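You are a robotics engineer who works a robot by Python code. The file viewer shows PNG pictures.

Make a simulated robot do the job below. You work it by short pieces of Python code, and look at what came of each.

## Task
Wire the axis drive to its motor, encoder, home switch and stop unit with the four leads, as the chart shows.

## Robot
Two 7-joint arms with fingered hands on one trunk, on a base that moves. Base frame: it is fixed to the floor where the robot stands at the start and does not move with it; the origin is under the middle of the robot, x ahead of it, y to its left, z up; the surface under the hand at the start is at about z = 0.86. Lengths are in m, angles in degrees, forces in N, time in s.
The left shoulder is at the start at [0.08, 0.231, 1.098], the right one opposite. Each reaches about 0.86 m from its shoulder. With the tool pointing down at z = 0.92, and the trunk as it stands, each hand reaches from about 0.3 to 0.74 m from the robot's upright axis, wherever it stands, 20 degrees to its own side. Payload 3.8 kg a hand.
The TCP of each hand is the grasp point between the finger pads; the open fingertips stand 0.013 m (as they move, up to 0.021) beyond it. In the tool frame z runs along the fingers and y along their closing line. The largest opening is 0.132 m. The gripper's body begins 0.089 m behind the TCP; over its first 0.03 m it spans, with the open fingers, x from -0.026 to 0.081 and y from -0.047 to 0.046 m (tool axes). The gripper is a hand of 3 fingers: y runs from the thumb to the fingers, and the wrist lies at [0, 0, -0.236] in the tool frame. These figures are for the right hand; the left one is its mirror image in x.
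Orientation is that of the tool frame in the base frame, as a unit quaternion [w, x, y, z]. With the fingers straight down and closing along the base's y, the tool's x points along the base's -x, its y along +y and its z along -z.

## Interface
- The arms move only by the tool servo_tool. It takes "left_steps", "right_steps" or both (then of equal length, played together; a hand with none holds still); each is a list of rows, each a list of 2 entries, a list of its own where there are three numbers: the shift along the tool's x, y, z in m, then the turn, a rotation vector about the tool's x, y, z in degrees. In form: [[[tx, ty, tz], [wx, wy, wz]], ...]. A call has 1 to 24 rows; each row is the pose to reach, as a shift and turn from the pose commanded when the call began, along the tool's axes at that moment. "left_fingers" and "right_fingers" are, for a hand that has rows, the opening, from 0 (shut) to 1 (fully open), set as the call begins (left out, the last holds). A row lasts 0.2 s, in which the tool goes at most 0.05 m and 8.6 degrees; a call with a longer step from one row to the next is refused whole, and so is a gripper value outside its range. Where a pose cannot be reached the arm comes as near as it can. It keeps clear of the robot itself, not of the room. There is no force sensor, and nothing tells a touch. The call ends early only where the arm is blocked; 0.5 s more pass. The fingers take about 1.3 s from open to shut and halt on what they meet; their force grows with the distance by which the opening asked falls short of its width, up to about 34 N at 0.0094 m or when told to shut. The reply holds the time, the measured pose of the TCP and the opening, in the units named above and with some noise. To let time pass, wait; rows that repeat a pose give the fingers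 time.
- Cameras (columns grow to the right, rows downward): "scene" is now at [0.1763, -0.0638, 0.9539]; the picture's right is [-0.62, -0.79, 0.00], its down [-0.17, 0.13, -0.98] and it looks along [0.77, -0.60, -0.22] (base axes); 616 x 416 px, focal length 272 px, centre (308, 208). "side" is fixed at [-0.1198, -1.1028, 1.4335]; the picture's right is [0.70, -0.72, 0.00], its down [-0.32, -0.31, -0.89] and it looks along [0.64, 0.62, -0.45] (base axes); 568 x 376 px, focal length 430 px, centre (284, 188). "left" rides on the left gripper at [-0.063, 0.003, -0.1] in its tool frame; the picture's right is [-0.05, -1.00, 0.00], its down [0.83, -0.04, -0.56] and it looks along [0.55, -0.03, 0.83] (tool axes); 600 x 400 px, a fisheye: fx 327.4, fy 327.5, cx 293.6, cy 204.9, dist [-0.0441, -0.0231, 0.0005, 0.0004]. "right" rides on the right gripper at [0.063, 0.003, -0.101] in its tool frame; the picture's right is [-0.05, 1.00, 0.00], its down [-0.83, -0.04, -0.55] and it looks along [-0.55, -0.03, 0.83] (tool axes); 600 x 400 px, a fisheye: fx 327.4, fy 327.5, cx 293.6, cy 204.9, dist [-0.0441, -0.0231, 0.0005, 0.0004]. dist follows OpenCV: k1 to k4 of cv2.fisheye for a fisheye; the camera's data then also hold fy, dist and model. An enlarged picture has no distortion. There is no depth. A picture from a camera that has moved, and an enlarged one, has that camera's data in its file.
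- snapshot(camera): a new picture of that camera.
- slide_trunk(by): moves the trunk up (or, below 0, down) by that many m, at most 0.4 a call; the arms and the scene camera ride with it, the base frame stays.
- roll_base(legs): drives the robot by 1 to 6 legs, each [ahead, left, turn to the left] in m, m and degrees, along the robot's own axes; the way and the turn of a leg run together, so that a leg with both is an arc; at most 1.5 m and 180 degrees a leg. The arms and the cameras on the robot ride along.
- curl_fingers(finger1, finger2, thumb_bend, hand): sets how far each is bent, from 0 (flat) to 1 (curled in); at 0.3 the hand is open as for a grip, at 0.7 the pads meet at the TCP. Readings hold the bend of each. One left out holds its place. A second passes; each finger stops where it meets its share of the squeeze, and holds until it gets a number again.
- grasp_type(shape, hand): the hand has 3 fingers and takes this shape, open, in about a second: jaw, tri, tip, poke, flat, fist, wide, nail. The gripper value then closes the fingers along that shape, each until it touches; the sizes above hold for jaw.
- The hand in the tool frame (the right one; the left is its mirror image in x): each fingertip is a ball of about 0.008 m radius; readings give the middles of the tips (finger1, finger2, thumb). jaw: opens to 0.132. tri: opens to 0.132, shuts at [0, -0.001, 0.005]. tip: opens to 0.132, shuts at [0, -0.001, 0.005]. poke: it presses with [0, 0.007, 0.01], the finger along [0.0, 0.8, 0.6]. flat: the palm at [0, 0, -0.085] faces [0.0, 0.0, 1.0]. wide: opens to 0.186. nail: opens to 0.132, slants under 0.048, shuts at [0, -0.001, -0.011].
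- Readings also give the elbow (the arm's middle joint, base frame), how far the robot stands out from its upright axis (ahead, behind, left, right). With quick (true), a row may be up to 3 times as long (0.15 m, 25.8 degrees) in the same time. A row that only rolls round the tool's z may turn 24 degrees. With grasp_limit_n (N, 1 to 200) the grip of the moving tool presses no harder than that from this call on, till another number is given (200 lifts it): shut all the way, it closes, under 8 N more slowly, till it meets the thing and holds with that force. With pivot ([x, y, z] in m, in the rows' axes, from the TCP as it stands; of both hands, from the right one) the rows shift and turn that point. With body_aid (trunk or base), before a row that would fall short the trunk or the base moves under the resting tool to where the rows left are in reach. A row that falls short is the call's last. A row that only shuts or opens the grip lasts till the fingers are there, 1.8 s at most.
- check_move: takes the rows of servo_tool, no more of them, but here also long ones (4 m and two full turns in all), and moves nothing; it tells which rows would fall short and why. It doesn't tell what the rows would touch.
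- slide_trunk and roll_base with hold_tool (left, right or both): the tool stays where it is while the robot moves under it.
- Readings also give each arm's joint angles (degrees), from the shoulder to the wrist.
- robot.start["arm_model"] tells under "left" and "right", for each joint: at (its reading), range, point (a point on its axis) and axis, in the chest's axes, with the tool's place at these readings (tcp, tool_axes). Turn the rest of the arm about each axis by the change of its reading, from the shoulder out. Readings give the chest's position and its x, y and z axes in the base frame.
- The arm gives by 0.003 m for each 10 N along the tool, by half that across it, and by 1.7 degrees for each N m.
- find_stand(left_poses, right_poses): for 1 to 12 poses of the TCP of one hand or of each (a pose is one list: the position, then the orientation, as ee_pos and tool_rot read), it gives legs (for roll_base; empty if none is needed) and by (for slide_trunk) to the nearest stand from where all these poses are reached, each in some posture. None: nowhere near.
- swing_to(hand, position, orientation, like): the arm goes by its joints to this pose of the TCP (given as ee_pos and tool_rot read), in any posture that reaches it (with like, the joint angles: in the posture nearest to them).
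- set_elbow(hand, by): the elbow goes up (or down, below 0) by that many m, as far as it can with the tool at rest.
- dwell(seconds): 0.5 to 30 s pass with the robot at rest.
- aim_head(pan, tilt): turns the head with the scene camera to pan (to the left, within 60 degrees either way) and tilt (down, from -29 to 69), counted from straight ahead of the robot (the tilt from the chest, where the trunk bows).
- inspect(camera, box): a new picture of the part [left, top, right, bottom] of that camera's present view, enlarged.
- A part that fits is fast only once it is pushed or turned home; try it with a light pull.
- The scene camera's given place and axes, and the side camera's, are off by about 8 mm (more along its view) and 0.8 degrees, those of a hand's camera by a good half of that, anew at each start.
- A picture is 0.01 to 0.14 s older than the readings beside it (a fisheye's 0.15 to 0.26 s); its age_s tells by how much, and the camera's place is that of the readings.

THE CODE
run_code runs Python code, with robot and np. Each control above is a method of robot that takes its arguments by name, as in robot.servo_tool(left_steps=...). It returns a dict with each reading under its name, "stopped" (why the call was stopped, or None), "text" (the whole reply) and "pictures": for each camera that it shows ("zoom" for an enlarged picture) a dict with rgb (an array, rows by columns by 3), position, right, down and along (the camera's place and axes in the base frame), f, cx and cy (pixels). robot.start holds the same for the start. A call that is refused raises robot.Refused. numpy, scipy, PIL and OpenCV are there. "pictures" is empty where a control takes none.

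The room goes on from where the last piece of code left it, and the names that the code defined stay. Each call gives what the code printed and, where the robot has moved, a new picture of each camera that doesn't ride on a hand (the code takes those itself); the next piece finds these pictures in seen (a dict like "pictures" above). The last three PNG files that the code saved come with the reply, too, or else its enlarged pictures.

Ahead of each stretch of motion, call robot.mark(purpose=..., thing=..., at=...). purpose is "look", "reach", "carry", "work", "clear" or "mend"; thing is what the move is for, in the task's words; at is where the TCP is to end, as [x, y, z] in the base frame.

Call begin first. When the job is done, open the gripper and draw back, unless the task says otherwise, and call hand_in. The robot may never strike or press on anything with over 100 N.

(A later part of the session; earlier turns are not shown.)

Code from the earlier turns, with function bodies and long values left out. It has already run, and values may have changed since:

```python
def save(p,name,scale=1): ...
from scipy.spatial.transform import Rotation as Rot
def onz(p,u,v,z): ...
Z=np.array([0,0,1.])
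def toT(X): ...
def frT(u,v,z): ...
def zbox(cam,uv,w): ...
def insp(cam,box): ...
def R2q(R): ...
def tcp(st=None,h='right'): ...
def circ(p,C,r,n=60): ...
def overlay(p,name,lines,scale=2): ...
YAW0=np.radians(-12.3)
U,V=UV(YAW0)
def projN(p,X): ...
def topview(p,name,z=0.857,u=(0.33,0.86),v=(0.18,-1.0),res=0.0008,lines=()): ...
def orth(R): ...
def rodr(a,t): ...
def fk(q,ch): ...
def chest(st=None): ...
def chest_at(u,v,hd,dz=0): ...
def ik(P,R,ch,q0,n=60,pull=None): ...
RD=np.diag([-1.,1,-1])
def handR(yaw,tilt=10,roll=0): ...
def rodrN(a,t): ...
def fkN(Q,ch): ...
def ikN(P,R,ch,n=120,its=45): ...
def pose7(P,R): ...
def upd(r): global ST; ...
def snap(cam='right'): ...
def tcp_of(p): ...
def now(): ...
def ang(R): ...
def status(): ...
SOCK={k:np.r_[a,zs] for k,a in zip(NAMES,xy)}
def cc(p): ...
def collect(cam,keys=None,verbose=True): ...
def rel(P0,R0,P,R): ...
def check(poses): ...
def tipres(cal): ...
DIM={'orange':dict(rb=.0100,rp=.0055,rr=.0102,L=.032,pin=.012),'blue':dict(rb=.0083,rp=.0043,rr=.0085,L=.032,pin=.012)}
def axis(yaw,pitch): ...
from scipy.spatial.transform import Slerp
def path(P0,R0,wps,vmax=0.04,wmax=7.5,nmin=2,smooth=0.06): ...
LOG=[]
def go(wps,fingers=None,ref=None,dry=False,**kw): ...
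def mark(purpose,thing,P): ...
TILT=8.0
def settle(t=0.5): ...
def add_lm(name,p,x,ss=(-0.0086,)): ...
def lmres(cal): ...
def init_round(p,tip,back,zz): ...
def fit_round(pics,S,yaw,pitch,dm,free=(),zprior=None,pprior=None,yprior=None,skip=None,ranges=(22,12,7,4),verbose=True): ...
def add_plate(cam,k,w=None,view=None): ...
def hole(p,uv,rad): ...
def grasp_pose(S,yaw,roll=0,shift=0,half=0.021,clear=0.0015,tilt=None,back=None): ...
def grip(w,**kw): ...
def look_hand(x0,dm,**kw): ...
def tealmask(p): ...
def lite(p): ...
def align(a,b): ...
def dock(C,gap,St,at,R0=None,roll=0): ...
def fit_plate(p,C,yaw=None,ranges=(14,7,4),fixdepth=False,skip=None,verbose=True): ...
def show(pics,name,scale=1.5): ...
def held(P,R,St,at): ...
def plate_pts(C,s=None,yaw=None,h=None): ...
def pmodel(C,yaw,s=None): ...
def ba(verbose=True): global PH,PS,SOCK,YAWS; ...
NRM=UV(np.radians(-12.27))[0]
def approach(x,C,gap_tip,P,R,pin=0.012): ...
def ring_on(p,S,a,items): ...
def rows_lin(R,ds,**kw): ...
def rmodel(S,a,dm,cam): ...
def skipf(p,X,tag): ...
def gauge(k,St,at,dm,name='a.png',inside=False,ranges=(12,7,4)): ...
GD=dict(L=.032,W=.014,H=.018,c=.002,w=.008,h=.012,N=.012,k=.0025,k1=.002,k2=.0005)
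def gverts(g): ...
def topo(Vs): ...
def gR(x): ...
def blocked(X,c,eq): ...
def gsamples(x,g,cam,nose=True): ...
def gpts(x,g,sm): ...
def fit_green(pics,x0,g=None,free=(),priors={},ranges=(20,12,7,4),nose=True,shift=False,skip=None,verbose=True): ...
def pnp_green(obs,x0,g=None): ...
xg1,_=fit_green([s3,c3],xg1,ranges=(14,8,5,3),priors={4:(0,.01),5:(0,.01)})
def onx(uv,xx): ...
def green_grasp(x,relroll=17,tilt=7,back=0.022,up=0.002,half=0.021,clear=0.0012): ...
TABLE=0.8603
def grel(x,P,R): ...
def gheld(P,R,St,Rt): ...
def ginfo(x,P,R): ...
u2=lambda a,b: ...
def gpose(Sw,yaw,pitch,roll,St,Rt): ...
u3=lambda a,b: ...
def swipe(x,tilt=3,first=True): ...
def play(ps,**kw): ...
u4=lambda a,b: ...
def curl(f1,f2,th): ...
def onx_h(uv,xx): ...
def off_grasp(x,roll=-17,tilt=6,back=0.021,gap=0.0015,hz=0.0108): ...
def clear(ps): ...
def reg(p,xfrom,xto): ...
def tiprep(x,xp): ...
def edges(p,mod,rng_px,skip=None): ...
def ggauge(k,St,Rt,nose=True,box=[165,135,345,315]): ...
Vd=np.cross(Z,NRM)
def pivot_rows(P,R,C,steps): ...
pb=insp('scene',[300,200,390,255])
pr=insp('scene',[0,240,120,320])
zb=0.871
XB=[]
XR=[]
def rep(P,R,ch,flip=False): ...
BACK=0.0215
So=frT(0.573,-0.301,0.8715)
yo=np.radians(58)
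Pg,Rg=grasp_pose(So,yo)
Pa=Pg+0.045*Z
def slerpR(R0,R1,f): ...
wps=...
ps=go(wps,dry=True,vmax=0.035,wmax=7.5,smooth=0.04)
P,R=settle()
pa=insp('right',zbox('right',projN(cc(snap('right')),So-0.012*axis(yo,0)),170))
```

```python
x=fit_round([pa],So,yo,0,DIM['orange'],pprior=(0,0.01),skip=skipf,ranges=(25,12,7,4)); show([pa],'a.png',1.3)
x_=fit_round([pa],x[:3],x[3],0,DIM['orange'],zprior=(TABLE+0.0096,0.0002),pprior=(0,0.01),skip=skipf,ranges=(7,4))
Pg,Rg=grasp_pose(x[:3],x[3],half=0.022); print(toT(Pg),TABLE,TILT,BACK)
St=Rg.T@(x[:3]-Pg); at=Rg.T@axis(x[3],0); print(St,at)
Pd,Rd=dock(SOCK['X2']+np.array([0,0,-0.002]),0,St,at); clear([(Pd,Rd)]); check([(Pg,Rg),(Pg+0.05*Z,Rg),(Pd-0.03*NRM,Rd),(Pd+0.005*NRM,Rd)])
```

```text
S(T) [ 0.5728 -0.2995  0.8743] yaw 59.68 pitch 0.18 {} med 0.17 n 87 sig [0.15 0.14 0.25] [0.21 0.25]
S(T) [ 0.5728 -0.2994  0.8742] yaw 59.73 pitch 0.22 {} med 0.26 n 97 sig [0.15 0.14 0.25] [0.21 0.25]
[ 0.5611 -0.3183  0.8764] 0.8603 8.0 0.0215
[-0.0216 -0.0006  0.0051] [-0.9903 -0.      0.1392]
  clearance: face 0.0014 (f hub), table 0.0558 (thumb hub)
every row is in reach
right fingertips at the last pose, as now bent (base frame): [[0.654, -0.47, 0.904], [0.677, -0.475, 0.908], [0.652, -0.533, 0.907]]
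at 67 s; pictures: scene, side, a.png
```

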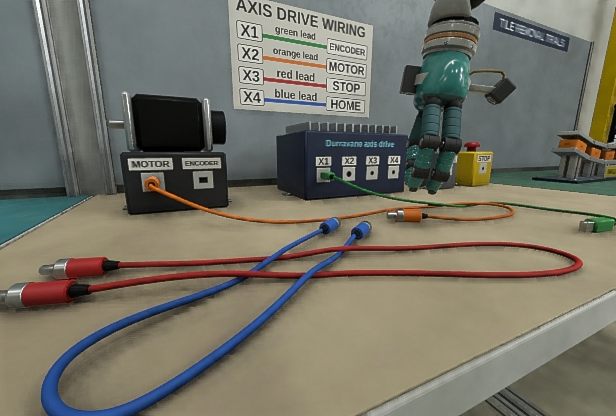

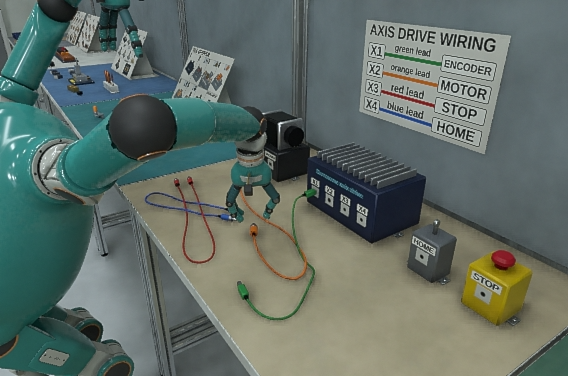

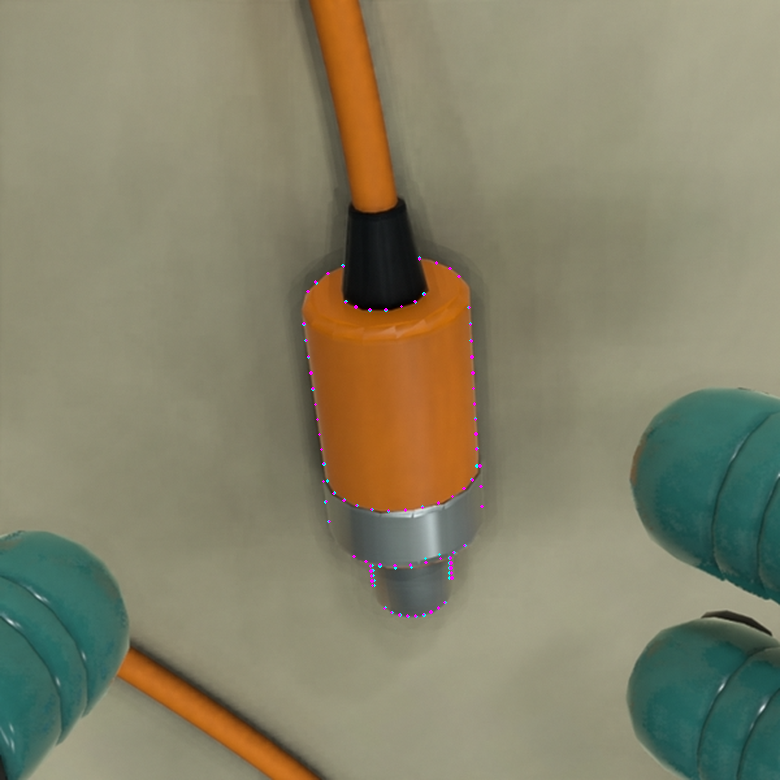

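```python
cam=cc(pa)['position']; d=x[:3]-cam; S=cam+d*(0.8724-cam[2])/d[2]
Pg,Rg=grasp_pose(S,x[3],half=0.022); Pg[2]+=0.001; print(toT(S),toT(Pg))
mark('reach','orange plug for X2',Pg)
go([(Pg,Rg)],fingers=0.22,vmax=0.018)
P,R=grip(0)
pa=insp('right',[215,135,365,285])
x=fit_round([pa],S,x[3],0,DIM['orange'],pprior=(0,0.03),skip=skipf,ranges=(25,12,7,4)); show([pa],'a.png',1.4)
St,at=R.T@(x[:3]-P),R.T@axis(x[3],x[4]); print(St,at)
```

```text
[ 0.5736 -0.2983  0.8724] [ 0.5619 -0.3171  0.8774]
t 68.4 tcp(T) [ 0.5605 -0.3168  0.8759] yaw/tilt/roll [59.73  8.13  0.22] w 0.0282 q [61.0, 123.2, -47.0, 123.7, -66.4, 59.6, 65.9] elbow [ 0.3048 -0.4916  1.2174]
  off target (mm, T) [-1.42  0.34 -1.51] deg [0.25 0.07 0.05] tips [[0.0117, 0.0194, 0.0043], [-0.0119, 0.0222, 0.0048], [-0.0004, -0.0223, 0.0037]]
t 69.5 tcp(T) [ 0.561  -0.3172  0.8763] yaw/tilt/roll [59.72  8.16  0.33] w 0.0131 q [61.1, 123.3, -47.0, 123.8, -66.2, 59.7, 65.9] elbow [ 0.3026 -0.4933  1.2164]
  tips [[0.0123, 0.0145, 0.0046], [-0.0125, 0.0139, 0.0053], [0.0001, -0.0148, 0.0039]] [0.66, 0.66, 0.66]
S(T) [ 0.5728 -0.2996  0.8711] yaw 59.19 pitch 0.33 {} med 0.51 n 77 sig [0.13 0.13 0.17] [0.13 0.19]
[-0.0202 -0.0013  0.0082] [-0.9906 -0.0093  0.1361]
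at 70 s; pictures: scene, side, a.png
```

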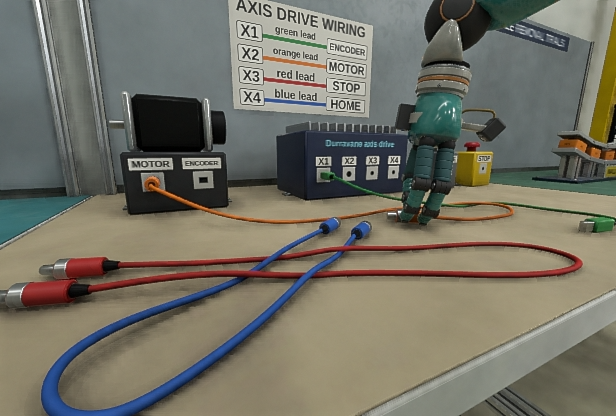

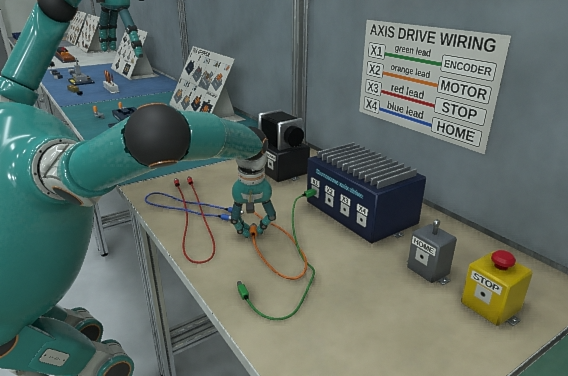

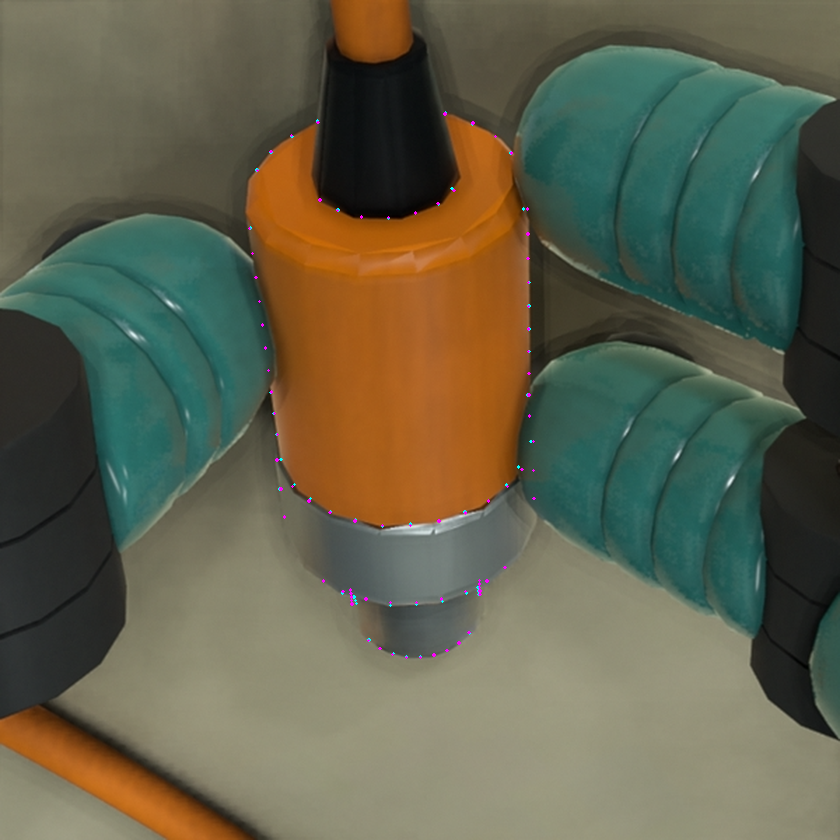

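```python
CX2=SOCK['X2']+np.array([0,0,-0.001])
Pd,Rd=dock(CX2,0.012+0.007,St,at)
mark('carry','orange plug to X2',Pd)
wps=[(P+0.045*Z+0.008*NRM,slerpR(R,Rd,0.12)),(frT(0.66,-0.345,0.95),slerpR(R,Rd,0.7)),(Pd-0.012*NRM+0.012*Z,Rd),(Pd,Rd)]
go(wps,vmax=0.028,wmax=7,smooth=0.06)
P,R=settle()
P,R,x,xp,St,at=gauge('X2',St,at,DIM['orange'])
pc=insp('scene',zbox('scene',projN(cc(snap('scene')),SOCK['X2']-0.02*NRM),70)); save(pc,'b.png',1.6)
```

```text
t 72.2 tcp(T) [ 0.7284 -0.3499  0.916 ] yaw/tilt/roll [ 0.39  7.93 -0.3 ] w 0.0136 q [73.1, 89.1, -31.8, 86.9, -92.5, 95.1, 119.2] elbow [ 0.4279 -0.4696  1.0891]
  off target (mm, T) [ 0.46 -0.53 -1.31] deg [-0.31 -0.04 -0.17] tips [[0.0123, 0.0145, 0.0046], [-0.0123, 0.0126, 0.0048], [0.0005, -0.0139, 0.0033]]
t 72.8 tcp(T) [ 0.7283 -0.35    0.9163] yaw/tilt/roll [ 0.45  8.03 -0.34] w 0.0131 q [73.0, 89.2, -31.7, 87.0, -92.5, 95.0, 119.2] elbow [ 0.43   -0.4715  1.089 ]
  tips [[0.0123, 0.0145, 0.0046], [-0.0123, 0.0126, 0.0048], [-0.0002, -0.0152, 0.004]] [0.66, 0.67, 0.66]
 plate right [ 0.7687 -0.3519  0.9114] vs map (mm) [ 0.63 -1.38 -1.5 ] yaw -12.27 med 0.10 n 50
S(T) [ 0.7497 -0.3511  0.9112] yaw -2.16 pitch -0.75 {} med 0.52 n 67 sig [0.26 0.08 0.23] [0.13 0.21]
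 in tool [-0.0205 -0.0013  0.008 ] [-0.9872 -0.0456  0.1528]
 tip - socket (mm,T) [-6.97  0.27 -0.31] shoulder [-18.96   0.72  -0.16]
at 73 s; pictures: scene, side, a.png, b.png
```

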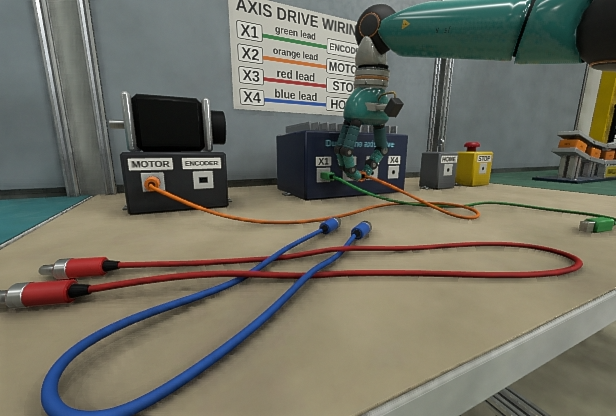

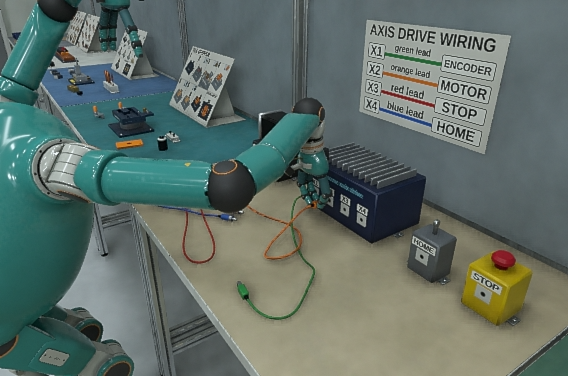

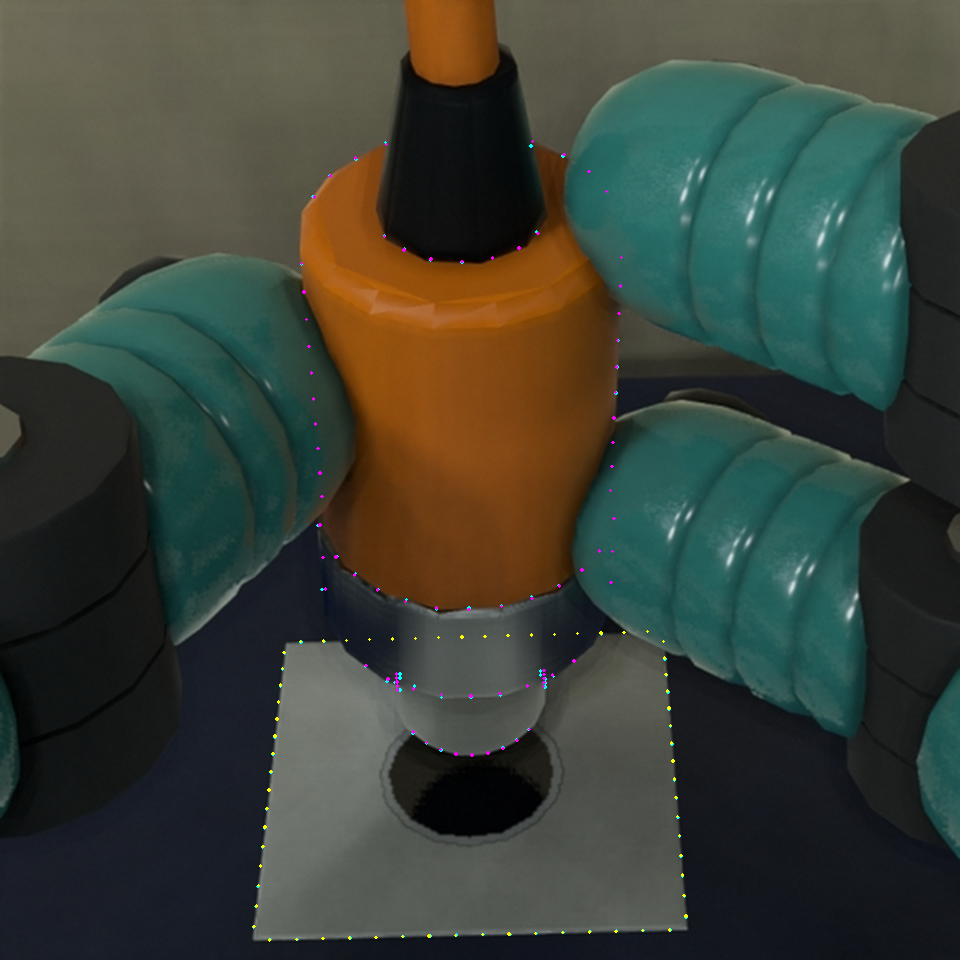

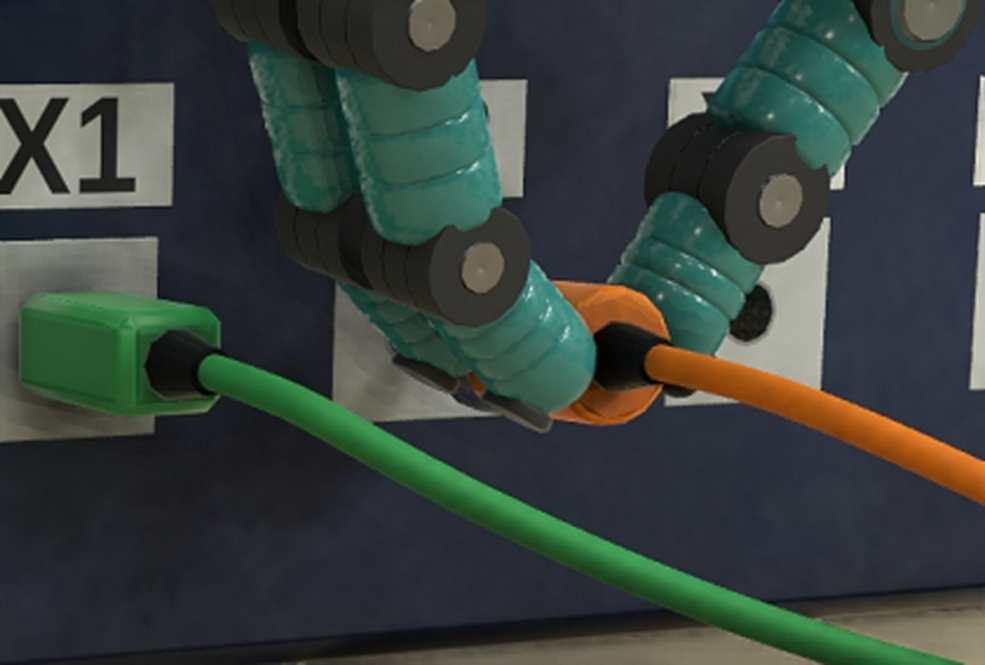

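```python
def slide_in(x,xp,P,R,bias=(-0.001,0,0.0008),depth=0.005):
    """square the plug up and bring its pin `depth` into the hole; returns the shoulder gap that is left"""
    S=x[:3]-(bias[0]*U+bias[1]*V+bias[2]*Z); St=R.T@(S-P); at=R.T@axis(x[3],x[4]); g0=(xp[:3]-S)@NRM; g1=0.012-depth
    gs=[max(min(g0-0.002,0.0155),0.0135)]; gs+=list(np.linspace(gs[0],g1,3)[1:]); 
    ps=[dock(xp[:3],g,St,at,R0=R) for g in gs]; P1,R1=play(ps); lag=(ps[-1][0]-P1)@NRM; print('gaps',np.round(gs,4),'lag %.4f'%lag)
    return P1,R1,g1,lag
mark('work','orange plug into X2',P+0.018*NRM)
P,R,g1,lag=slide_in(x,xp,P,R)
if lag<0.003:
    rows_lin(R,[0.004*NRM,0.008*NRM,(g1+0.0045)*NRM])
P,R,x,xp,St,at=gauge('X2',St,at,DIM['orange'],inside=True)
pc=insp('scene',zbox('scene',projN(cc(snap('scene')),SOCK['X2']-0.02*NRM),70)); save(pc,'b.png',1.6)
```

```text
t 73.8 tcp(T) [ 0.7381 -0.3504  0.9169] yaw/tilt/roll [ 2.85  8.48 -0.29] w 0.0131 q [74.2, 87.9, -32.0, 84.6, -93.4, 95.0, 115.4] elbow [ 0.435  -0.4678  1.0856]
  off [-1.06  1.15 -0.06]
gaps [0.0155 0.0112 0.007 ] lag 0.0011
t 74.8 tcp(T) [ 0.7465 -0.3499  0.9178] yaw/tilt/roll [ 2.89  8.04 -0.33] w 0.0131 q [76.2, 86.0, -32.8, 81.6, -94.8, 96.3, 114.0] elbow [ 0.4446 -0.4604  1.0817]
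  asked (mm,T) [11.5   0.01  0.  ] went [8.4  0.5  0.92] tips [[0.0123, 0.0145, 0.0046], [-0.0123, 0.0126, 0.0048], [-0.0001, -0.0143, 0.003]]
 plate right [ 0.7719 -0.35    0.9109] vs map (mm) [ 3.87  0.52 -1.99] yaw -12.27 med 0.06 n 31
S(T) [ 0.7671 -0.3501  0.9125] yaw 0.29 pitch -1.80 {} med 0.45 n 50 sig [0.22 0.1  0.19] [0.23 0.3 ]
 in tool [-0.0196 -0.0012  0.0082] [-0.9842 -0.0453  0.171 ]
 tip - socket (mm,T) [ 7.15 -0.06  1.2 ] shoulder [-4.84 -0.12  1.57]
at 75 s; pictures: scene, side, a.png, b.png
```

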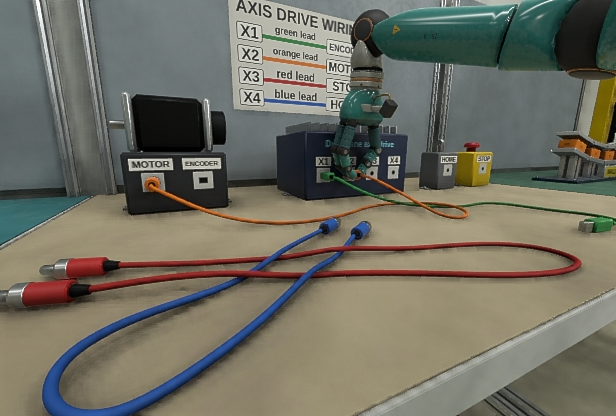

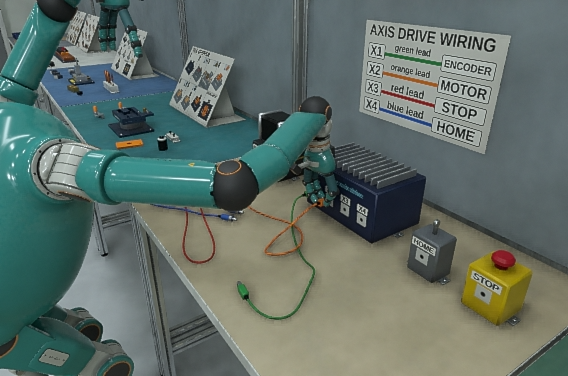

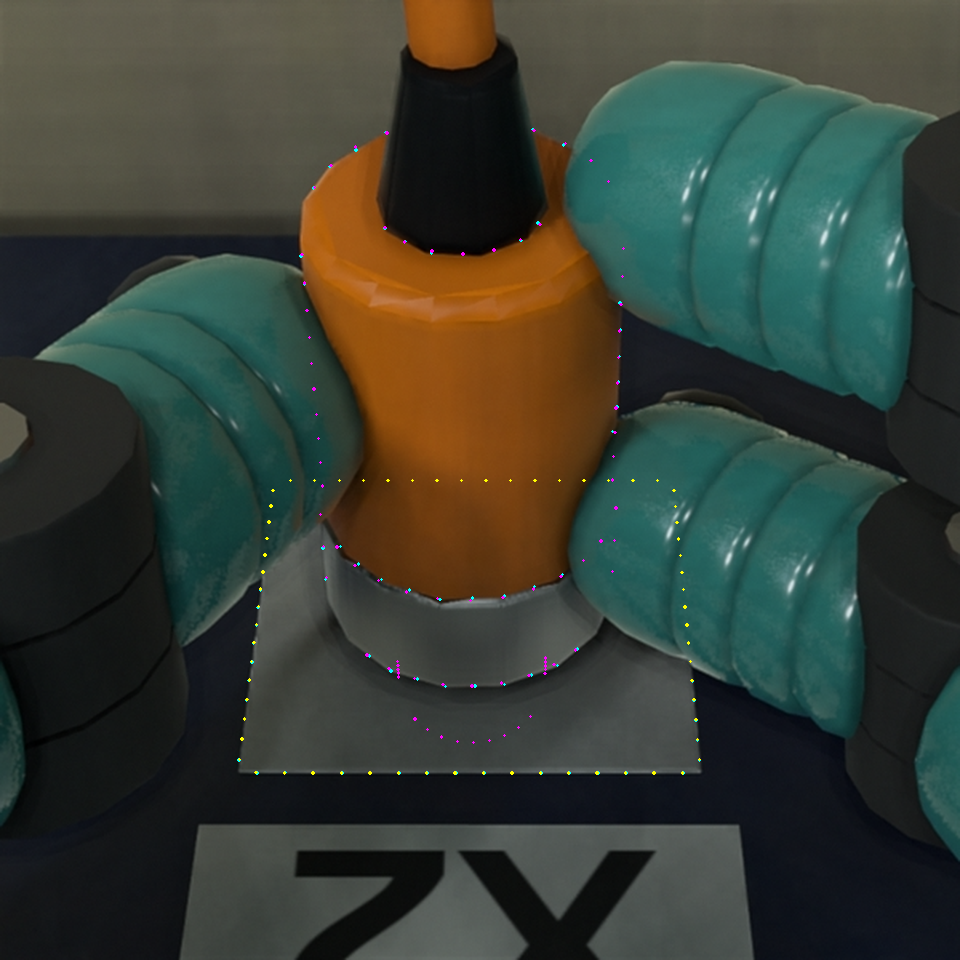

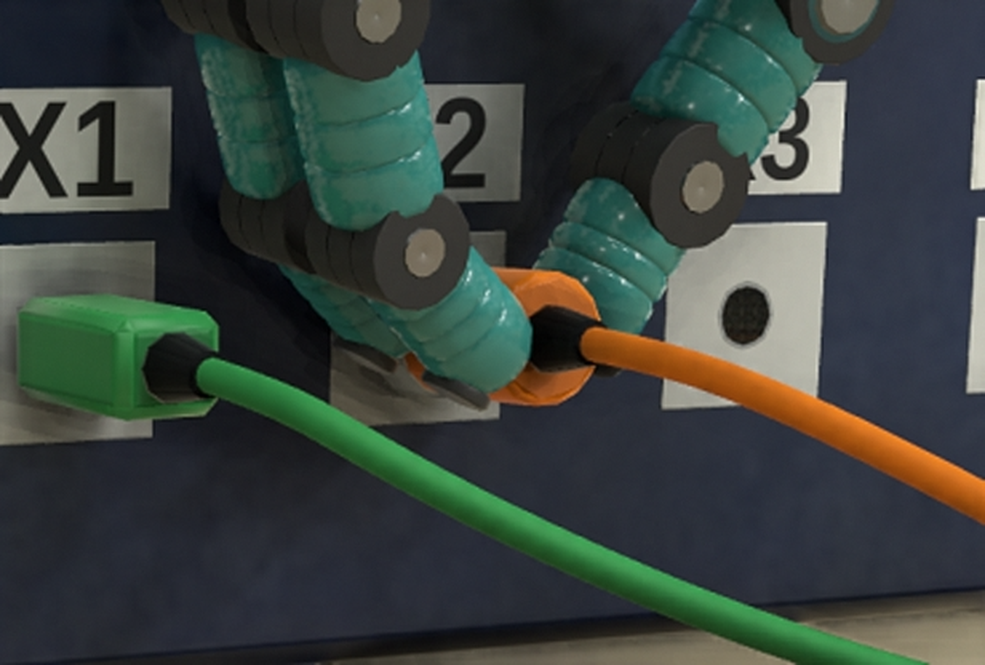

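```python
rows_lin(R,[0.002*NRM,0.0035*NRM])
P,R=settle()
P,R,x,xp,St,at=gauge('X2',St,at,DIM['orange'],inside=True)
pc=insp('scene',zbox('scene',projN(cc(snap('scene')),SOCK['X2']-0.02*NRM),70)); save(pc,'b.png',1.6)
```

```text
t 75.4 tcp(T) [ 0.748  -0.3505  0.9186] yaw/tilt/roll [ 2.86  7.95 -0.35] w 0.0131 q [76.7, 85.5, -33.1, 80.9, -95.1, 96.5, 113.7] elbow [ 0.4473 -0.4585  1.0822]
  asked (mm,T) [3.5 0.  0. ] went [ 1.51 -0.63  0.78] tips [[0.0123, 0.0145, 0.0046], [-0.0123, 0.0126, 0.0048], [-0.0001, -0.0143, 0.003]]
t 75.9 tcp(T) [ 0.748  -0.3504  0.9186] yaw/tilt/roll [ 2.88  7.94 -0.36] w 0.0131 q [76.7, 85.5, -33.1, 80.9, -95.1, 96.5, 113.7] elbow [ 0.4473 -0.4585  1.0822]
  tips [[0.0123, 0.0145, 0.0046], [-0.0123, 0.0126, 0.0048], [-0.0001, -0.0143, 0.003]] [0.66, 0.67, 0.66]
 plate right [ 0.7696 -0.3505  0.9123] vs map (mm) [ 1.56 -0.03 -0.58] yaw -12.37 med 0.15 n 26
S(T) [ 0.7686 -0.3506  0.9136] yaw 0.23 pitch -0.47 {} med 0.42 n 50 sig [0.29 0.13 0.23] [0.28 0.36]
 in tool [-0.0196 -0.0012  0.0078] [-0.9881 -0.0462  0.1464]
 tip - socket (mm,T) [10.95 -0.05  1.2 ] shoulder [-1.05 -0.1   1.3 ]
at 76 s; pictures: scene, side, a.png, b.png
```

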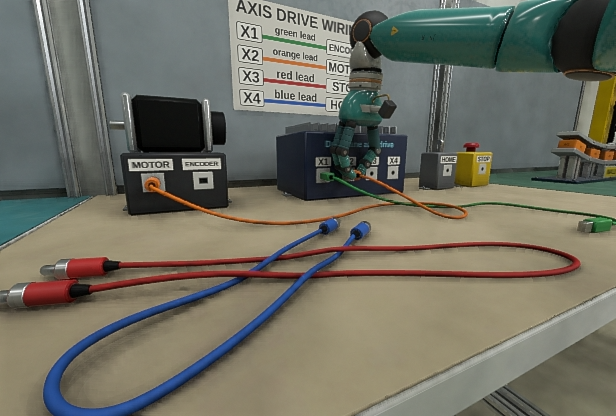

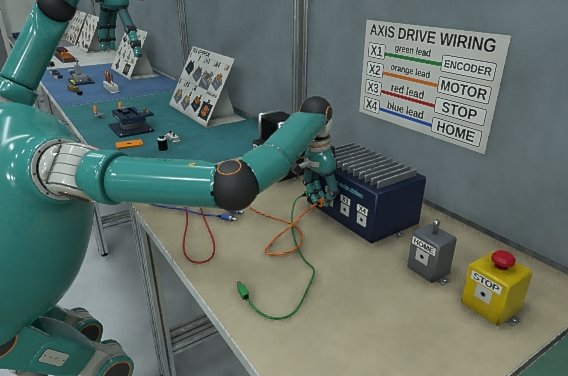

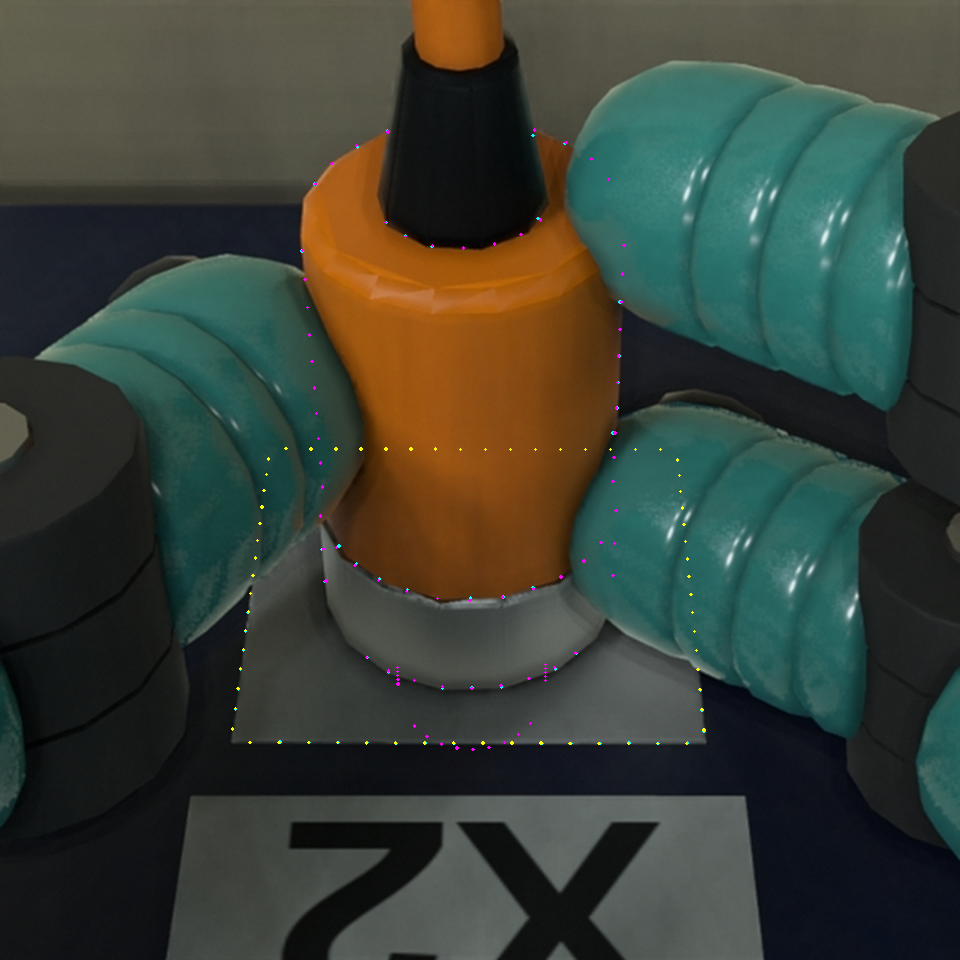

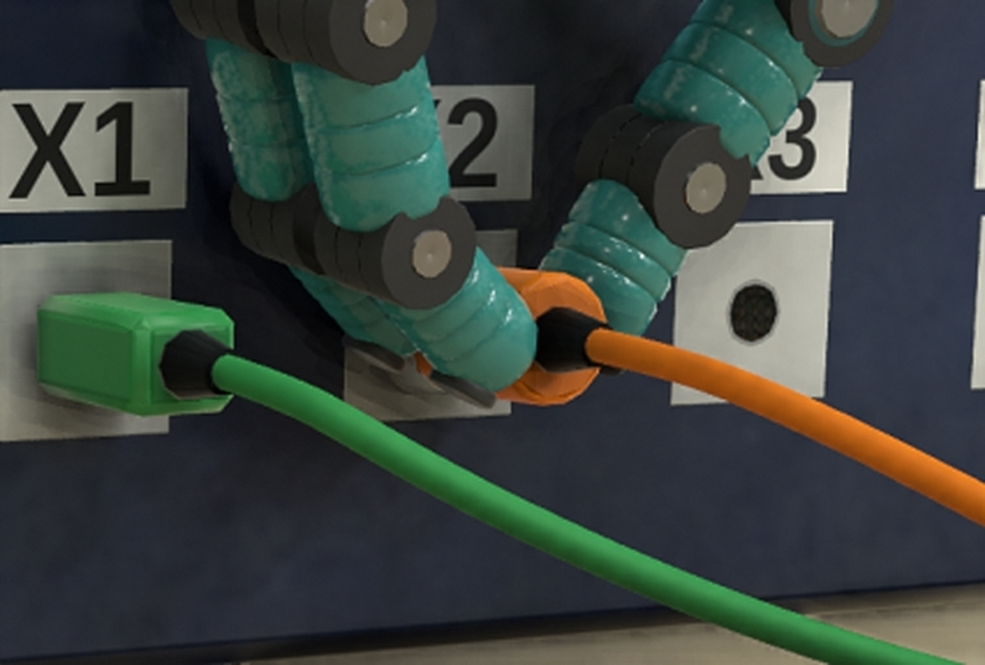

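```python
mark('work','orange plug in X2: light pull',P)
rows_lin(R,[-0.005*NRM,-0.009*NRM,-0.009*NRM])
P,R,x,xp,St,at=gauge('X2',St,at,DIM['orange'],inside=True)
sd=snap('side'); sc=snap('scene')
ps_=insp('side',zbox('side',projN(cc(sd),xg1[:3]-0.012*axis(xg1[3],0)),70)); 
pc=insp('scene',[546,200,616,247])
xg=fit_green([ps_],xg1,priors={2:(xg1[2],0.0003),4:(0,0.01)},ranges=(25,14,7,4))[0]; show([ps_],'b.png',1.6); save(pc,'c.png',1.5)
print(GD)
```

```text
t 76.8 tcp(T) [ 0.7467 -0.3509  0.9179] yaw/tilt/roll [ 2.9   8.65 -0.33] w 0.0131 q [75.4, 86.7, -32.4, 82.7, -94.5, 95.4, 114.5] elbow [ 0.4455 -0.4617  1.0852]
  asked (mm,T) [-9. -0. -0.] went [-1.3  -0.49 -0.65] tips [[0.0123, 0.0145, 0.0046], [-0.0123, 0.0126, 0.0048], [-0.0001, -0.0143, 0.003]]
 plate right [ 0.7692 -0.3511  0.9117] vs map (mm) [ 1.14 -0.62 -1.17] yaw -12.25 med 0.14 n 28
S(T) [ 0.7681 -0.3511  0.913 ] yaw 0.09 pitch -0.42 {} med 0.33 n 48 sig [0.26 0.11 0.2 ] [0.27 0.32]
 in tool [-0.0203 -0.0012  0.0081] [-0.9863 -0.049   0.1578]
 tip - socket (mm,T) [10.84  0.02  1.21] shoulder [-1.16 -0.    1.3 ]
S(T) [ 0.4355 -0.4808  0.8717] yaw 80.86 pitch 0.08 roll -3.29 {} [] med 0.23 n 79 sig [0.26 0.33 0.3 ] [0.29 0.49 0.75]
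{'L': 0.032, 'W': 0.014, 'H': 0.016, 'c': 0.002, 'w': 0.0078, 'h': 0.012, 'N': 0.0122, 'k': 0.0023, 'k1': 0.002, 'k2': 0.0003}
at 77 s; pictures: scene, side, a.png, b.png, c.png
```

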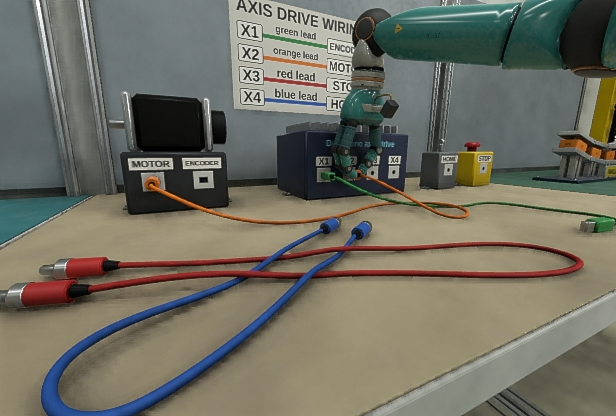

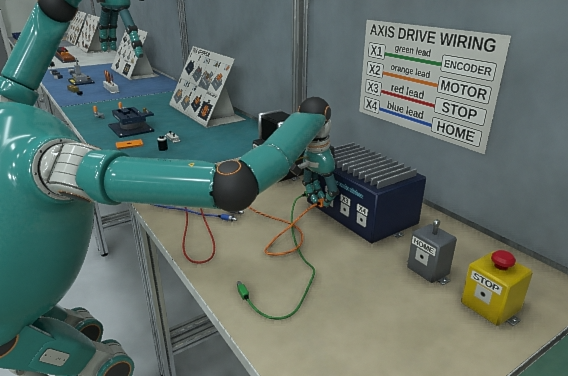

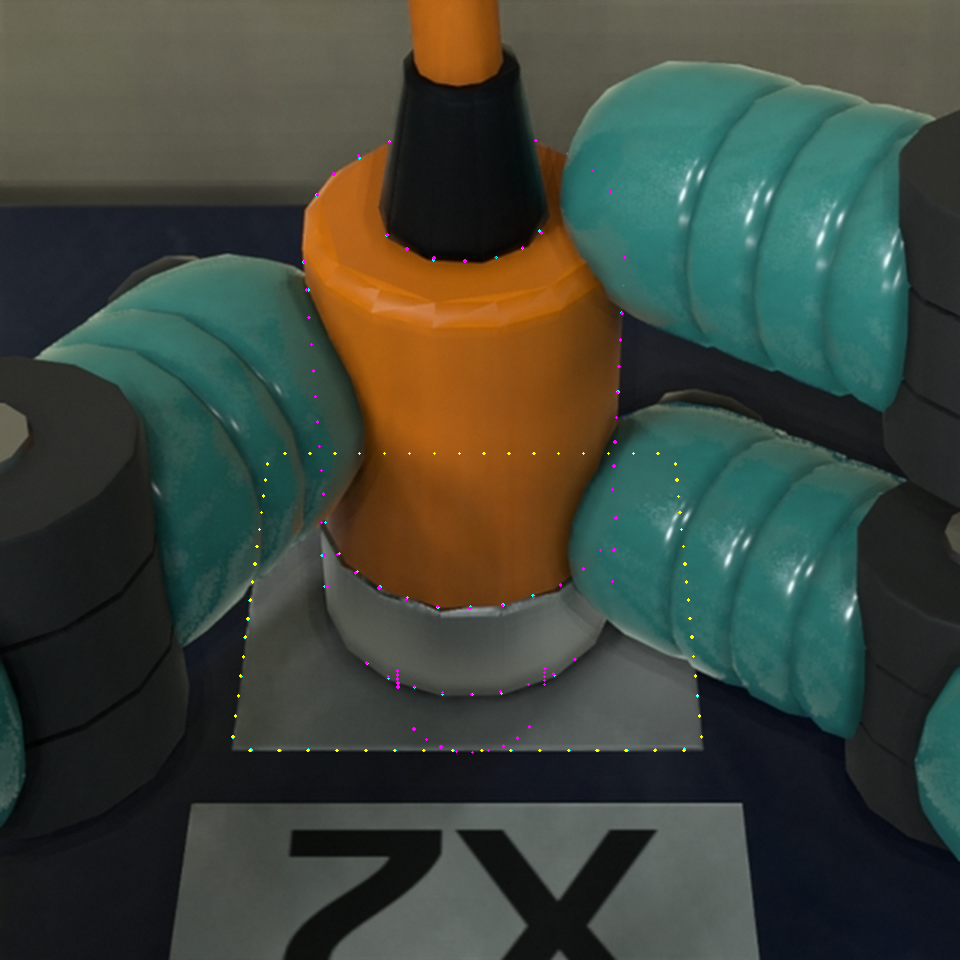

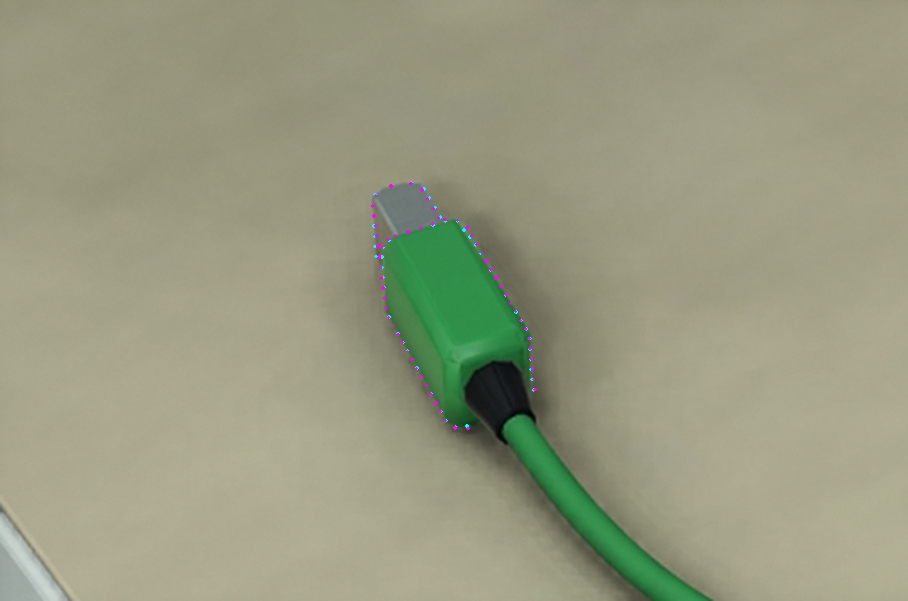

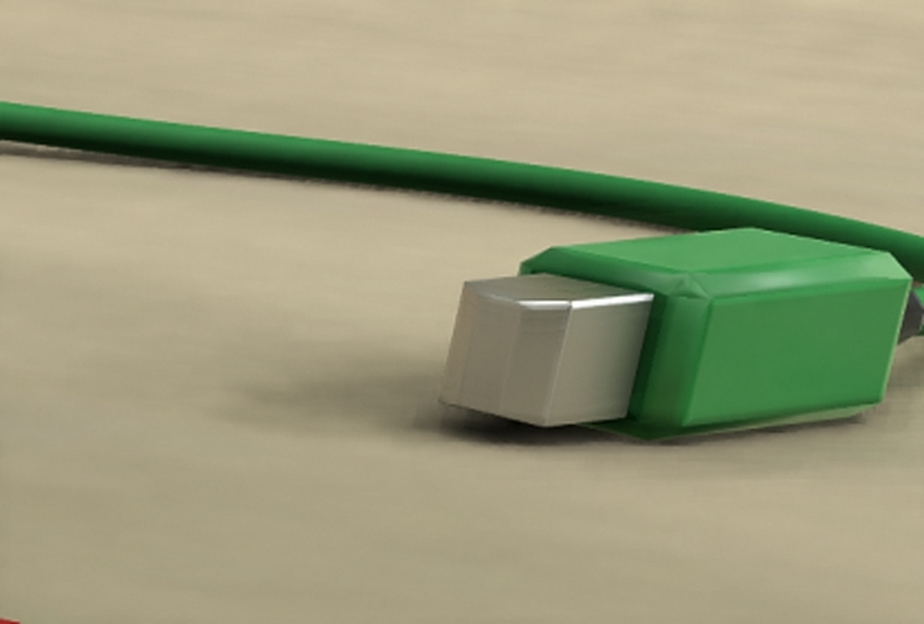

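```python
def off_grasp2(x,F=np.array([-0.0004,-0.0075,-0.009]),roll=-17,tilt=9,back=0.0215,gap=0.0015,hz=0.0112):
    a=axis(x[3],0); l=np.cross(Z,a); R=rodr(Z,x[3]+YAW0)@rodr(np.array([0,1.,0]),np.radians(-tilt))@rodr(np.array([1.,0,0]),np.radians(roll))@RD
    M=x[:3]-back*a+(0.015+gap)*l; M[2]=x[2]-0.008+hz
    return M-R@F,R
print([l[:700] for l in LOG if 'fingers' in l and ('0.8' in l)][:0])
import re
for l in LOG[-30:]:
    m=re.search(r'right_bend[^\]]*\]',l); n=re.search(r'right_fingertips.*?\]\]',l); c=re.search(r'clock[^,;]*',l)
    if m: print(c and c.group(0),m.group(0),n and n.group(0))
P,R=now(); Pg,Rg=off_grasp2(xg); print(toT(Pg),ang(Rg))
Stg,Rtg=grel(xg,Pg,Rg); Pe,Re=gpose(SOCK['ENC']-0.02*NRM,0,0,90,Stg,Rtg); print(toT(Pe),ang(Re),'wrist',toT(Pe+Re@np.array([0,0,-.236])))
check([(P+0.05*Z-0.02*NRM,R),(Pg+0.045*Z,Rg),(Pg,Rg),(Pg+0.1*Z,Rg),(frT(0.62,-0.36,1.0),slerpR(Rg,Re,0.5)),(Pe+0.06*Z-0.03*NRM,Re),(Pe,Re),(Pe+0.028*NRM,Re)])
```

```text
[]
clock: 14.5
left_ee_pos: [0.3954 right_bend: [0.68, 0.69, 0.66] right_fingertips: [[0.0117, 0.0123, 0.0041], [-0.0124, 0.0111, 0.0042], [-0.0001, -0.0124, 0.0029]]
clock: 15.9
left_ee_pos: [0.3983 right_bend: [0.68, 0.69, 0.66] right_fingertips: [[0.0117, 0.0123, 0.0041], [-0.0124, 0.0111, 0.0042], [-0.0001, -0.0124, 0.0029]]
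clock: 17.8
left_ee_pos: [0.3972 right_bend: [0.62, 0.62, 0.62] right_fingertips: [[0.0124, 0.0206, 0.0049], [-0.0117, 0.0212, 0.0046], [0.0005, -0.0223, 0.0044]]
clock: 18.7
left_ee_pos: [0.397 right_bend: [0.62, 0.62, 0.62] right_fingertips: [[0.0124, 0.0206, 0.0049], [-0.0117, 0.0212, 0.0046], [0.0005, -0.0223, 0.0044]]
clock: 23.0
left_ee_pos: [0.3973 right_bend: [0.62, 0.62, 0.62] right_fingertips: [[0.0124, 0.0206, 0.0049], [-0.0117, 0.0212, 0.0046], [0.0005, -0.0223, 0.0044]]
clock: 24.6
left_ee_pos: [0.3969 right_bend: [0.62, 0.62, 0.62] right_fingertips: [[0.0124, 0.0206, 0.0049], [-0.0117, 0.0212, 0.0046], [-0.0001, -0.0221, 0.0044]]
clock: 25.2
left_ee_pos: [0.397 right_bend: [0.65, 0.65, 0.64] right_fingertips: [[0.0114, 0.0174, 0.006], [-0.0124, 0.0163, 0.005], [0.0001, -0.0196, 0.0054]]
clock: 29.0
left_ee_pos: [0.3968 right_bend: [0.7, 0.71, 0.64] right_fingertips: [[0.0125, 0.0101, 0.003], [-0.0121, 0.0074, 0.0046], [0.0003, -0.0137, 0.0007]]
clock: 36.2
left_ee_pos: [0.3968 right_bend: [0.7, 0.71, 0.64] right_fingertips: [[0.0126, 0.0082, 0.0031], [-0.0121, 0.0074, 0.0046], [0.0003, -0.0137, 0.0007]]
clock: 38.3
left_ee_pos: [0.3969 right_bend: [0.7, 0.71, 0.64] right_fingertips: [[0.0126, 0.0082, 0.0031], [-0.0121, 0.0074, 0.0046], [0.0003, -0.0129, 0.0009]]
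clock: 39.6
left_ee_pos: [0.3969 right_bend: [0.62, 0.61, 0.62] right_fingertips: [[0.0127, 0.0227, 0.0047], [-0.0116, 0.0221, 0.0048], [-0.0002, -0.0231, 0.004]]
clock: 41.8
left_ee_pos: [0.3969 right_bend: [0.62, 0.61, 0.63] right_fingertips: [[0.0127, 0.0227, 0.0047], [-0.0116, 0.0221, 0.0048], [0.0005, -0.0226, 0.0031]]
clock: 43.8
left_ee_pos: [0.3968 right_bend: [0.62, 0.61, 0.63] right_fingertips: [[0.0125, 0.0205, 0.0046], [-0.0116, 0.0221, 0.0048], [0.0005, -0.0226, 0.0031]]
clock: 45.2
left_ee_pos: [0.3969 right_bend: [0.8, 0.8, 0.5] right_fingertips: [[0.0122, -0.0084, -0.008], [-0.0119, -0.0085, -0.0082], [-0.0002, -0.0424, 0.0037]]
clock: 46.7
left_ee_pos: [0.3969 right_bend: [0.8, 0.8, 0.41] right_fingertips: [[0.0122, -0.0084, -0.008], [-0.0119, -0.0085, -0.0082], [-0.0006, -0.0357, 0.0029]]
clock: 50.8
left_ee_pos: [0.397 right_bend: [0.8, 0.8, 0.38] right_fingertips: [[0.0122, -0.0084, -0.008], [-0.0119, -0.0085, -0.0082], [0.0002, -0.0483, 0.0034]]
clock: 56.4
left_ee_pos: [0.3969 right_bend: [0.77, 0.77, 0.63] right_fingertips: [[0.0117, -0.0016, -0.0056], [-0.0125, -0.0036, -0.0057], [-0.0008, -0.0248, 0.0062]]
clock: 58.0
left_ee_pos: [0.397 right_bend: [0.77, 0.77, 0.63] right_fingertips: [[0.0117, -0.0016, -0.0056], [-0.0125, -0.0036, -0.0057], [-0.0008, -0.0248, 0.0062]]
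clock: 59.8
left_ee_pos: [0.3965 right_bend: [0.77, 0.77, 0.63] right_fingertips: [[0.0117, -0.0016, -0.0056], [-0.0125, -0.0036, -0.0057], [-0.0008, -0.0248, 0.0062]]
clock: 61.1
left_ee_pos: [0.3954 right_bend: [0.77, 0.77, 0.63] right_fingertips: [[0.0117, -0.0016, -0.0056], [-0.0122, -0.0033, -0.0069], [-0.0008, -0.0248, 0.0062]]
clock: 62.0
left_ee_pos: [0.399 right_bend: [0.77, 0.77, 0.63] right_fingertips: [[0.0117, -0.0016, -0.0056], [-0.0122, -0.0033, -0.0069], [-0.0008, -0.0248, 0.0062]]
clock: 63.3
left_ee_pos: [0.3973 right_bend: [0.58, 0.58, 0.56] right_fingertips: [[0.0119, 0.0295, 0.0046], [-0.0116, 0.0287, 0.0053], [-0.0002, -0.0319, 0.0042]]
clock: 66.7
left_ee_pos: [0.3973 right_bend: [0.57, 0.56, 0.56] right_fingertips: [[0.0121, 0.0302, 0.0049], [-0.0119, 0.0311, 0.0048], [-0.0002, -0.0319, 0.0042]]
clock: 68.4
left_ee_pos: [0.3973 right_bend: [0.63, 0.62, 0.61] right_fingertips: [[0.0117, 0.0194, 0.0043], [-0.0119, 0.0222, 0.0048], [-0.0004, -0.0223, 0.0037]]
clock: 69.5
left_ee_pos: [0.3973 right_bend: [0.66, 0.66, 0.66] right_fingertips: [[0.0123, 0.0145, 0.0046], [-0.0125, 0.0139, 0.0053], [0.0001, -0.0148, 0.0039]]
clock: 72.2
left_ee_pos: [0.3971 right_bend: [0.66, 0.67, 0.66] right_fingertips: [[0.0123, 0.0145, 0.0046], [-0.0123, 0.0126, 0.0048], [0.0005, -0.0139, 0.0033]]
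clock: 73.8
left_ee_pos: [0.3968 right_bend: [0.66, 0.67, 0.66] right_fingertips: [[0.0123, 0.0145, 0.0046], [-0.0123, 0.0126, 0.0048], [-0.0003, -0.0151, 0.0027]]
clock: 74.8
left_ee_pos: [0.3965 right_bend: [0.66, 0.67, 0.66] right_fingertips: [[0.0123, 0.0145, 0.0046], [-0.0123, 0.0126, 0.0048], [-0.0001, -0.0143, 0.003]]
clock: 75.4
left_ee_pos: [0.395 right_bend: [0.66, 0.67, 0.66] right_fingertips: [[0.0123, 0.0145, 0.0046], [-0.0123, 0.0126, 0.0048], [-0.0001, -0.0143, 0.003]]
clock: 76.8
left_ee_pos: [0.3984 right_bend: [0.66, 0.67, 0.66] right_fingertips: [[0.0123, 0.0145, 0.0046], [-0.0123, 0.0126, 0.0048], [-0.0001, -0.0143, 0.003]]
[ 0.4115 -0.4975  0.8642] [ 78.1181   9.404  -16.7845]
[ 0.7279 -0.0608  0.9343] [-10.9889  -2.1417  76.2371] wrist [ 0.6929 -0.2874  0.9904]
right hand would fall short: row 2, 3, 4, 5 (row 2: joint 2 at its end (1 is at the shoulder); short by 0.116 m and 25.0 degrees; another posture of the arm reaches the last pose; with body_aid the robot looks for a place from which the rows are in reach)
right fingertips at the last pose, as now bent (base frame): [[0.716, -0.208, 0.946], [0.739, -0.217, 0.945], [0.724, -0.221, 0.92]]
at 77 s; pictures: scene, side
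```

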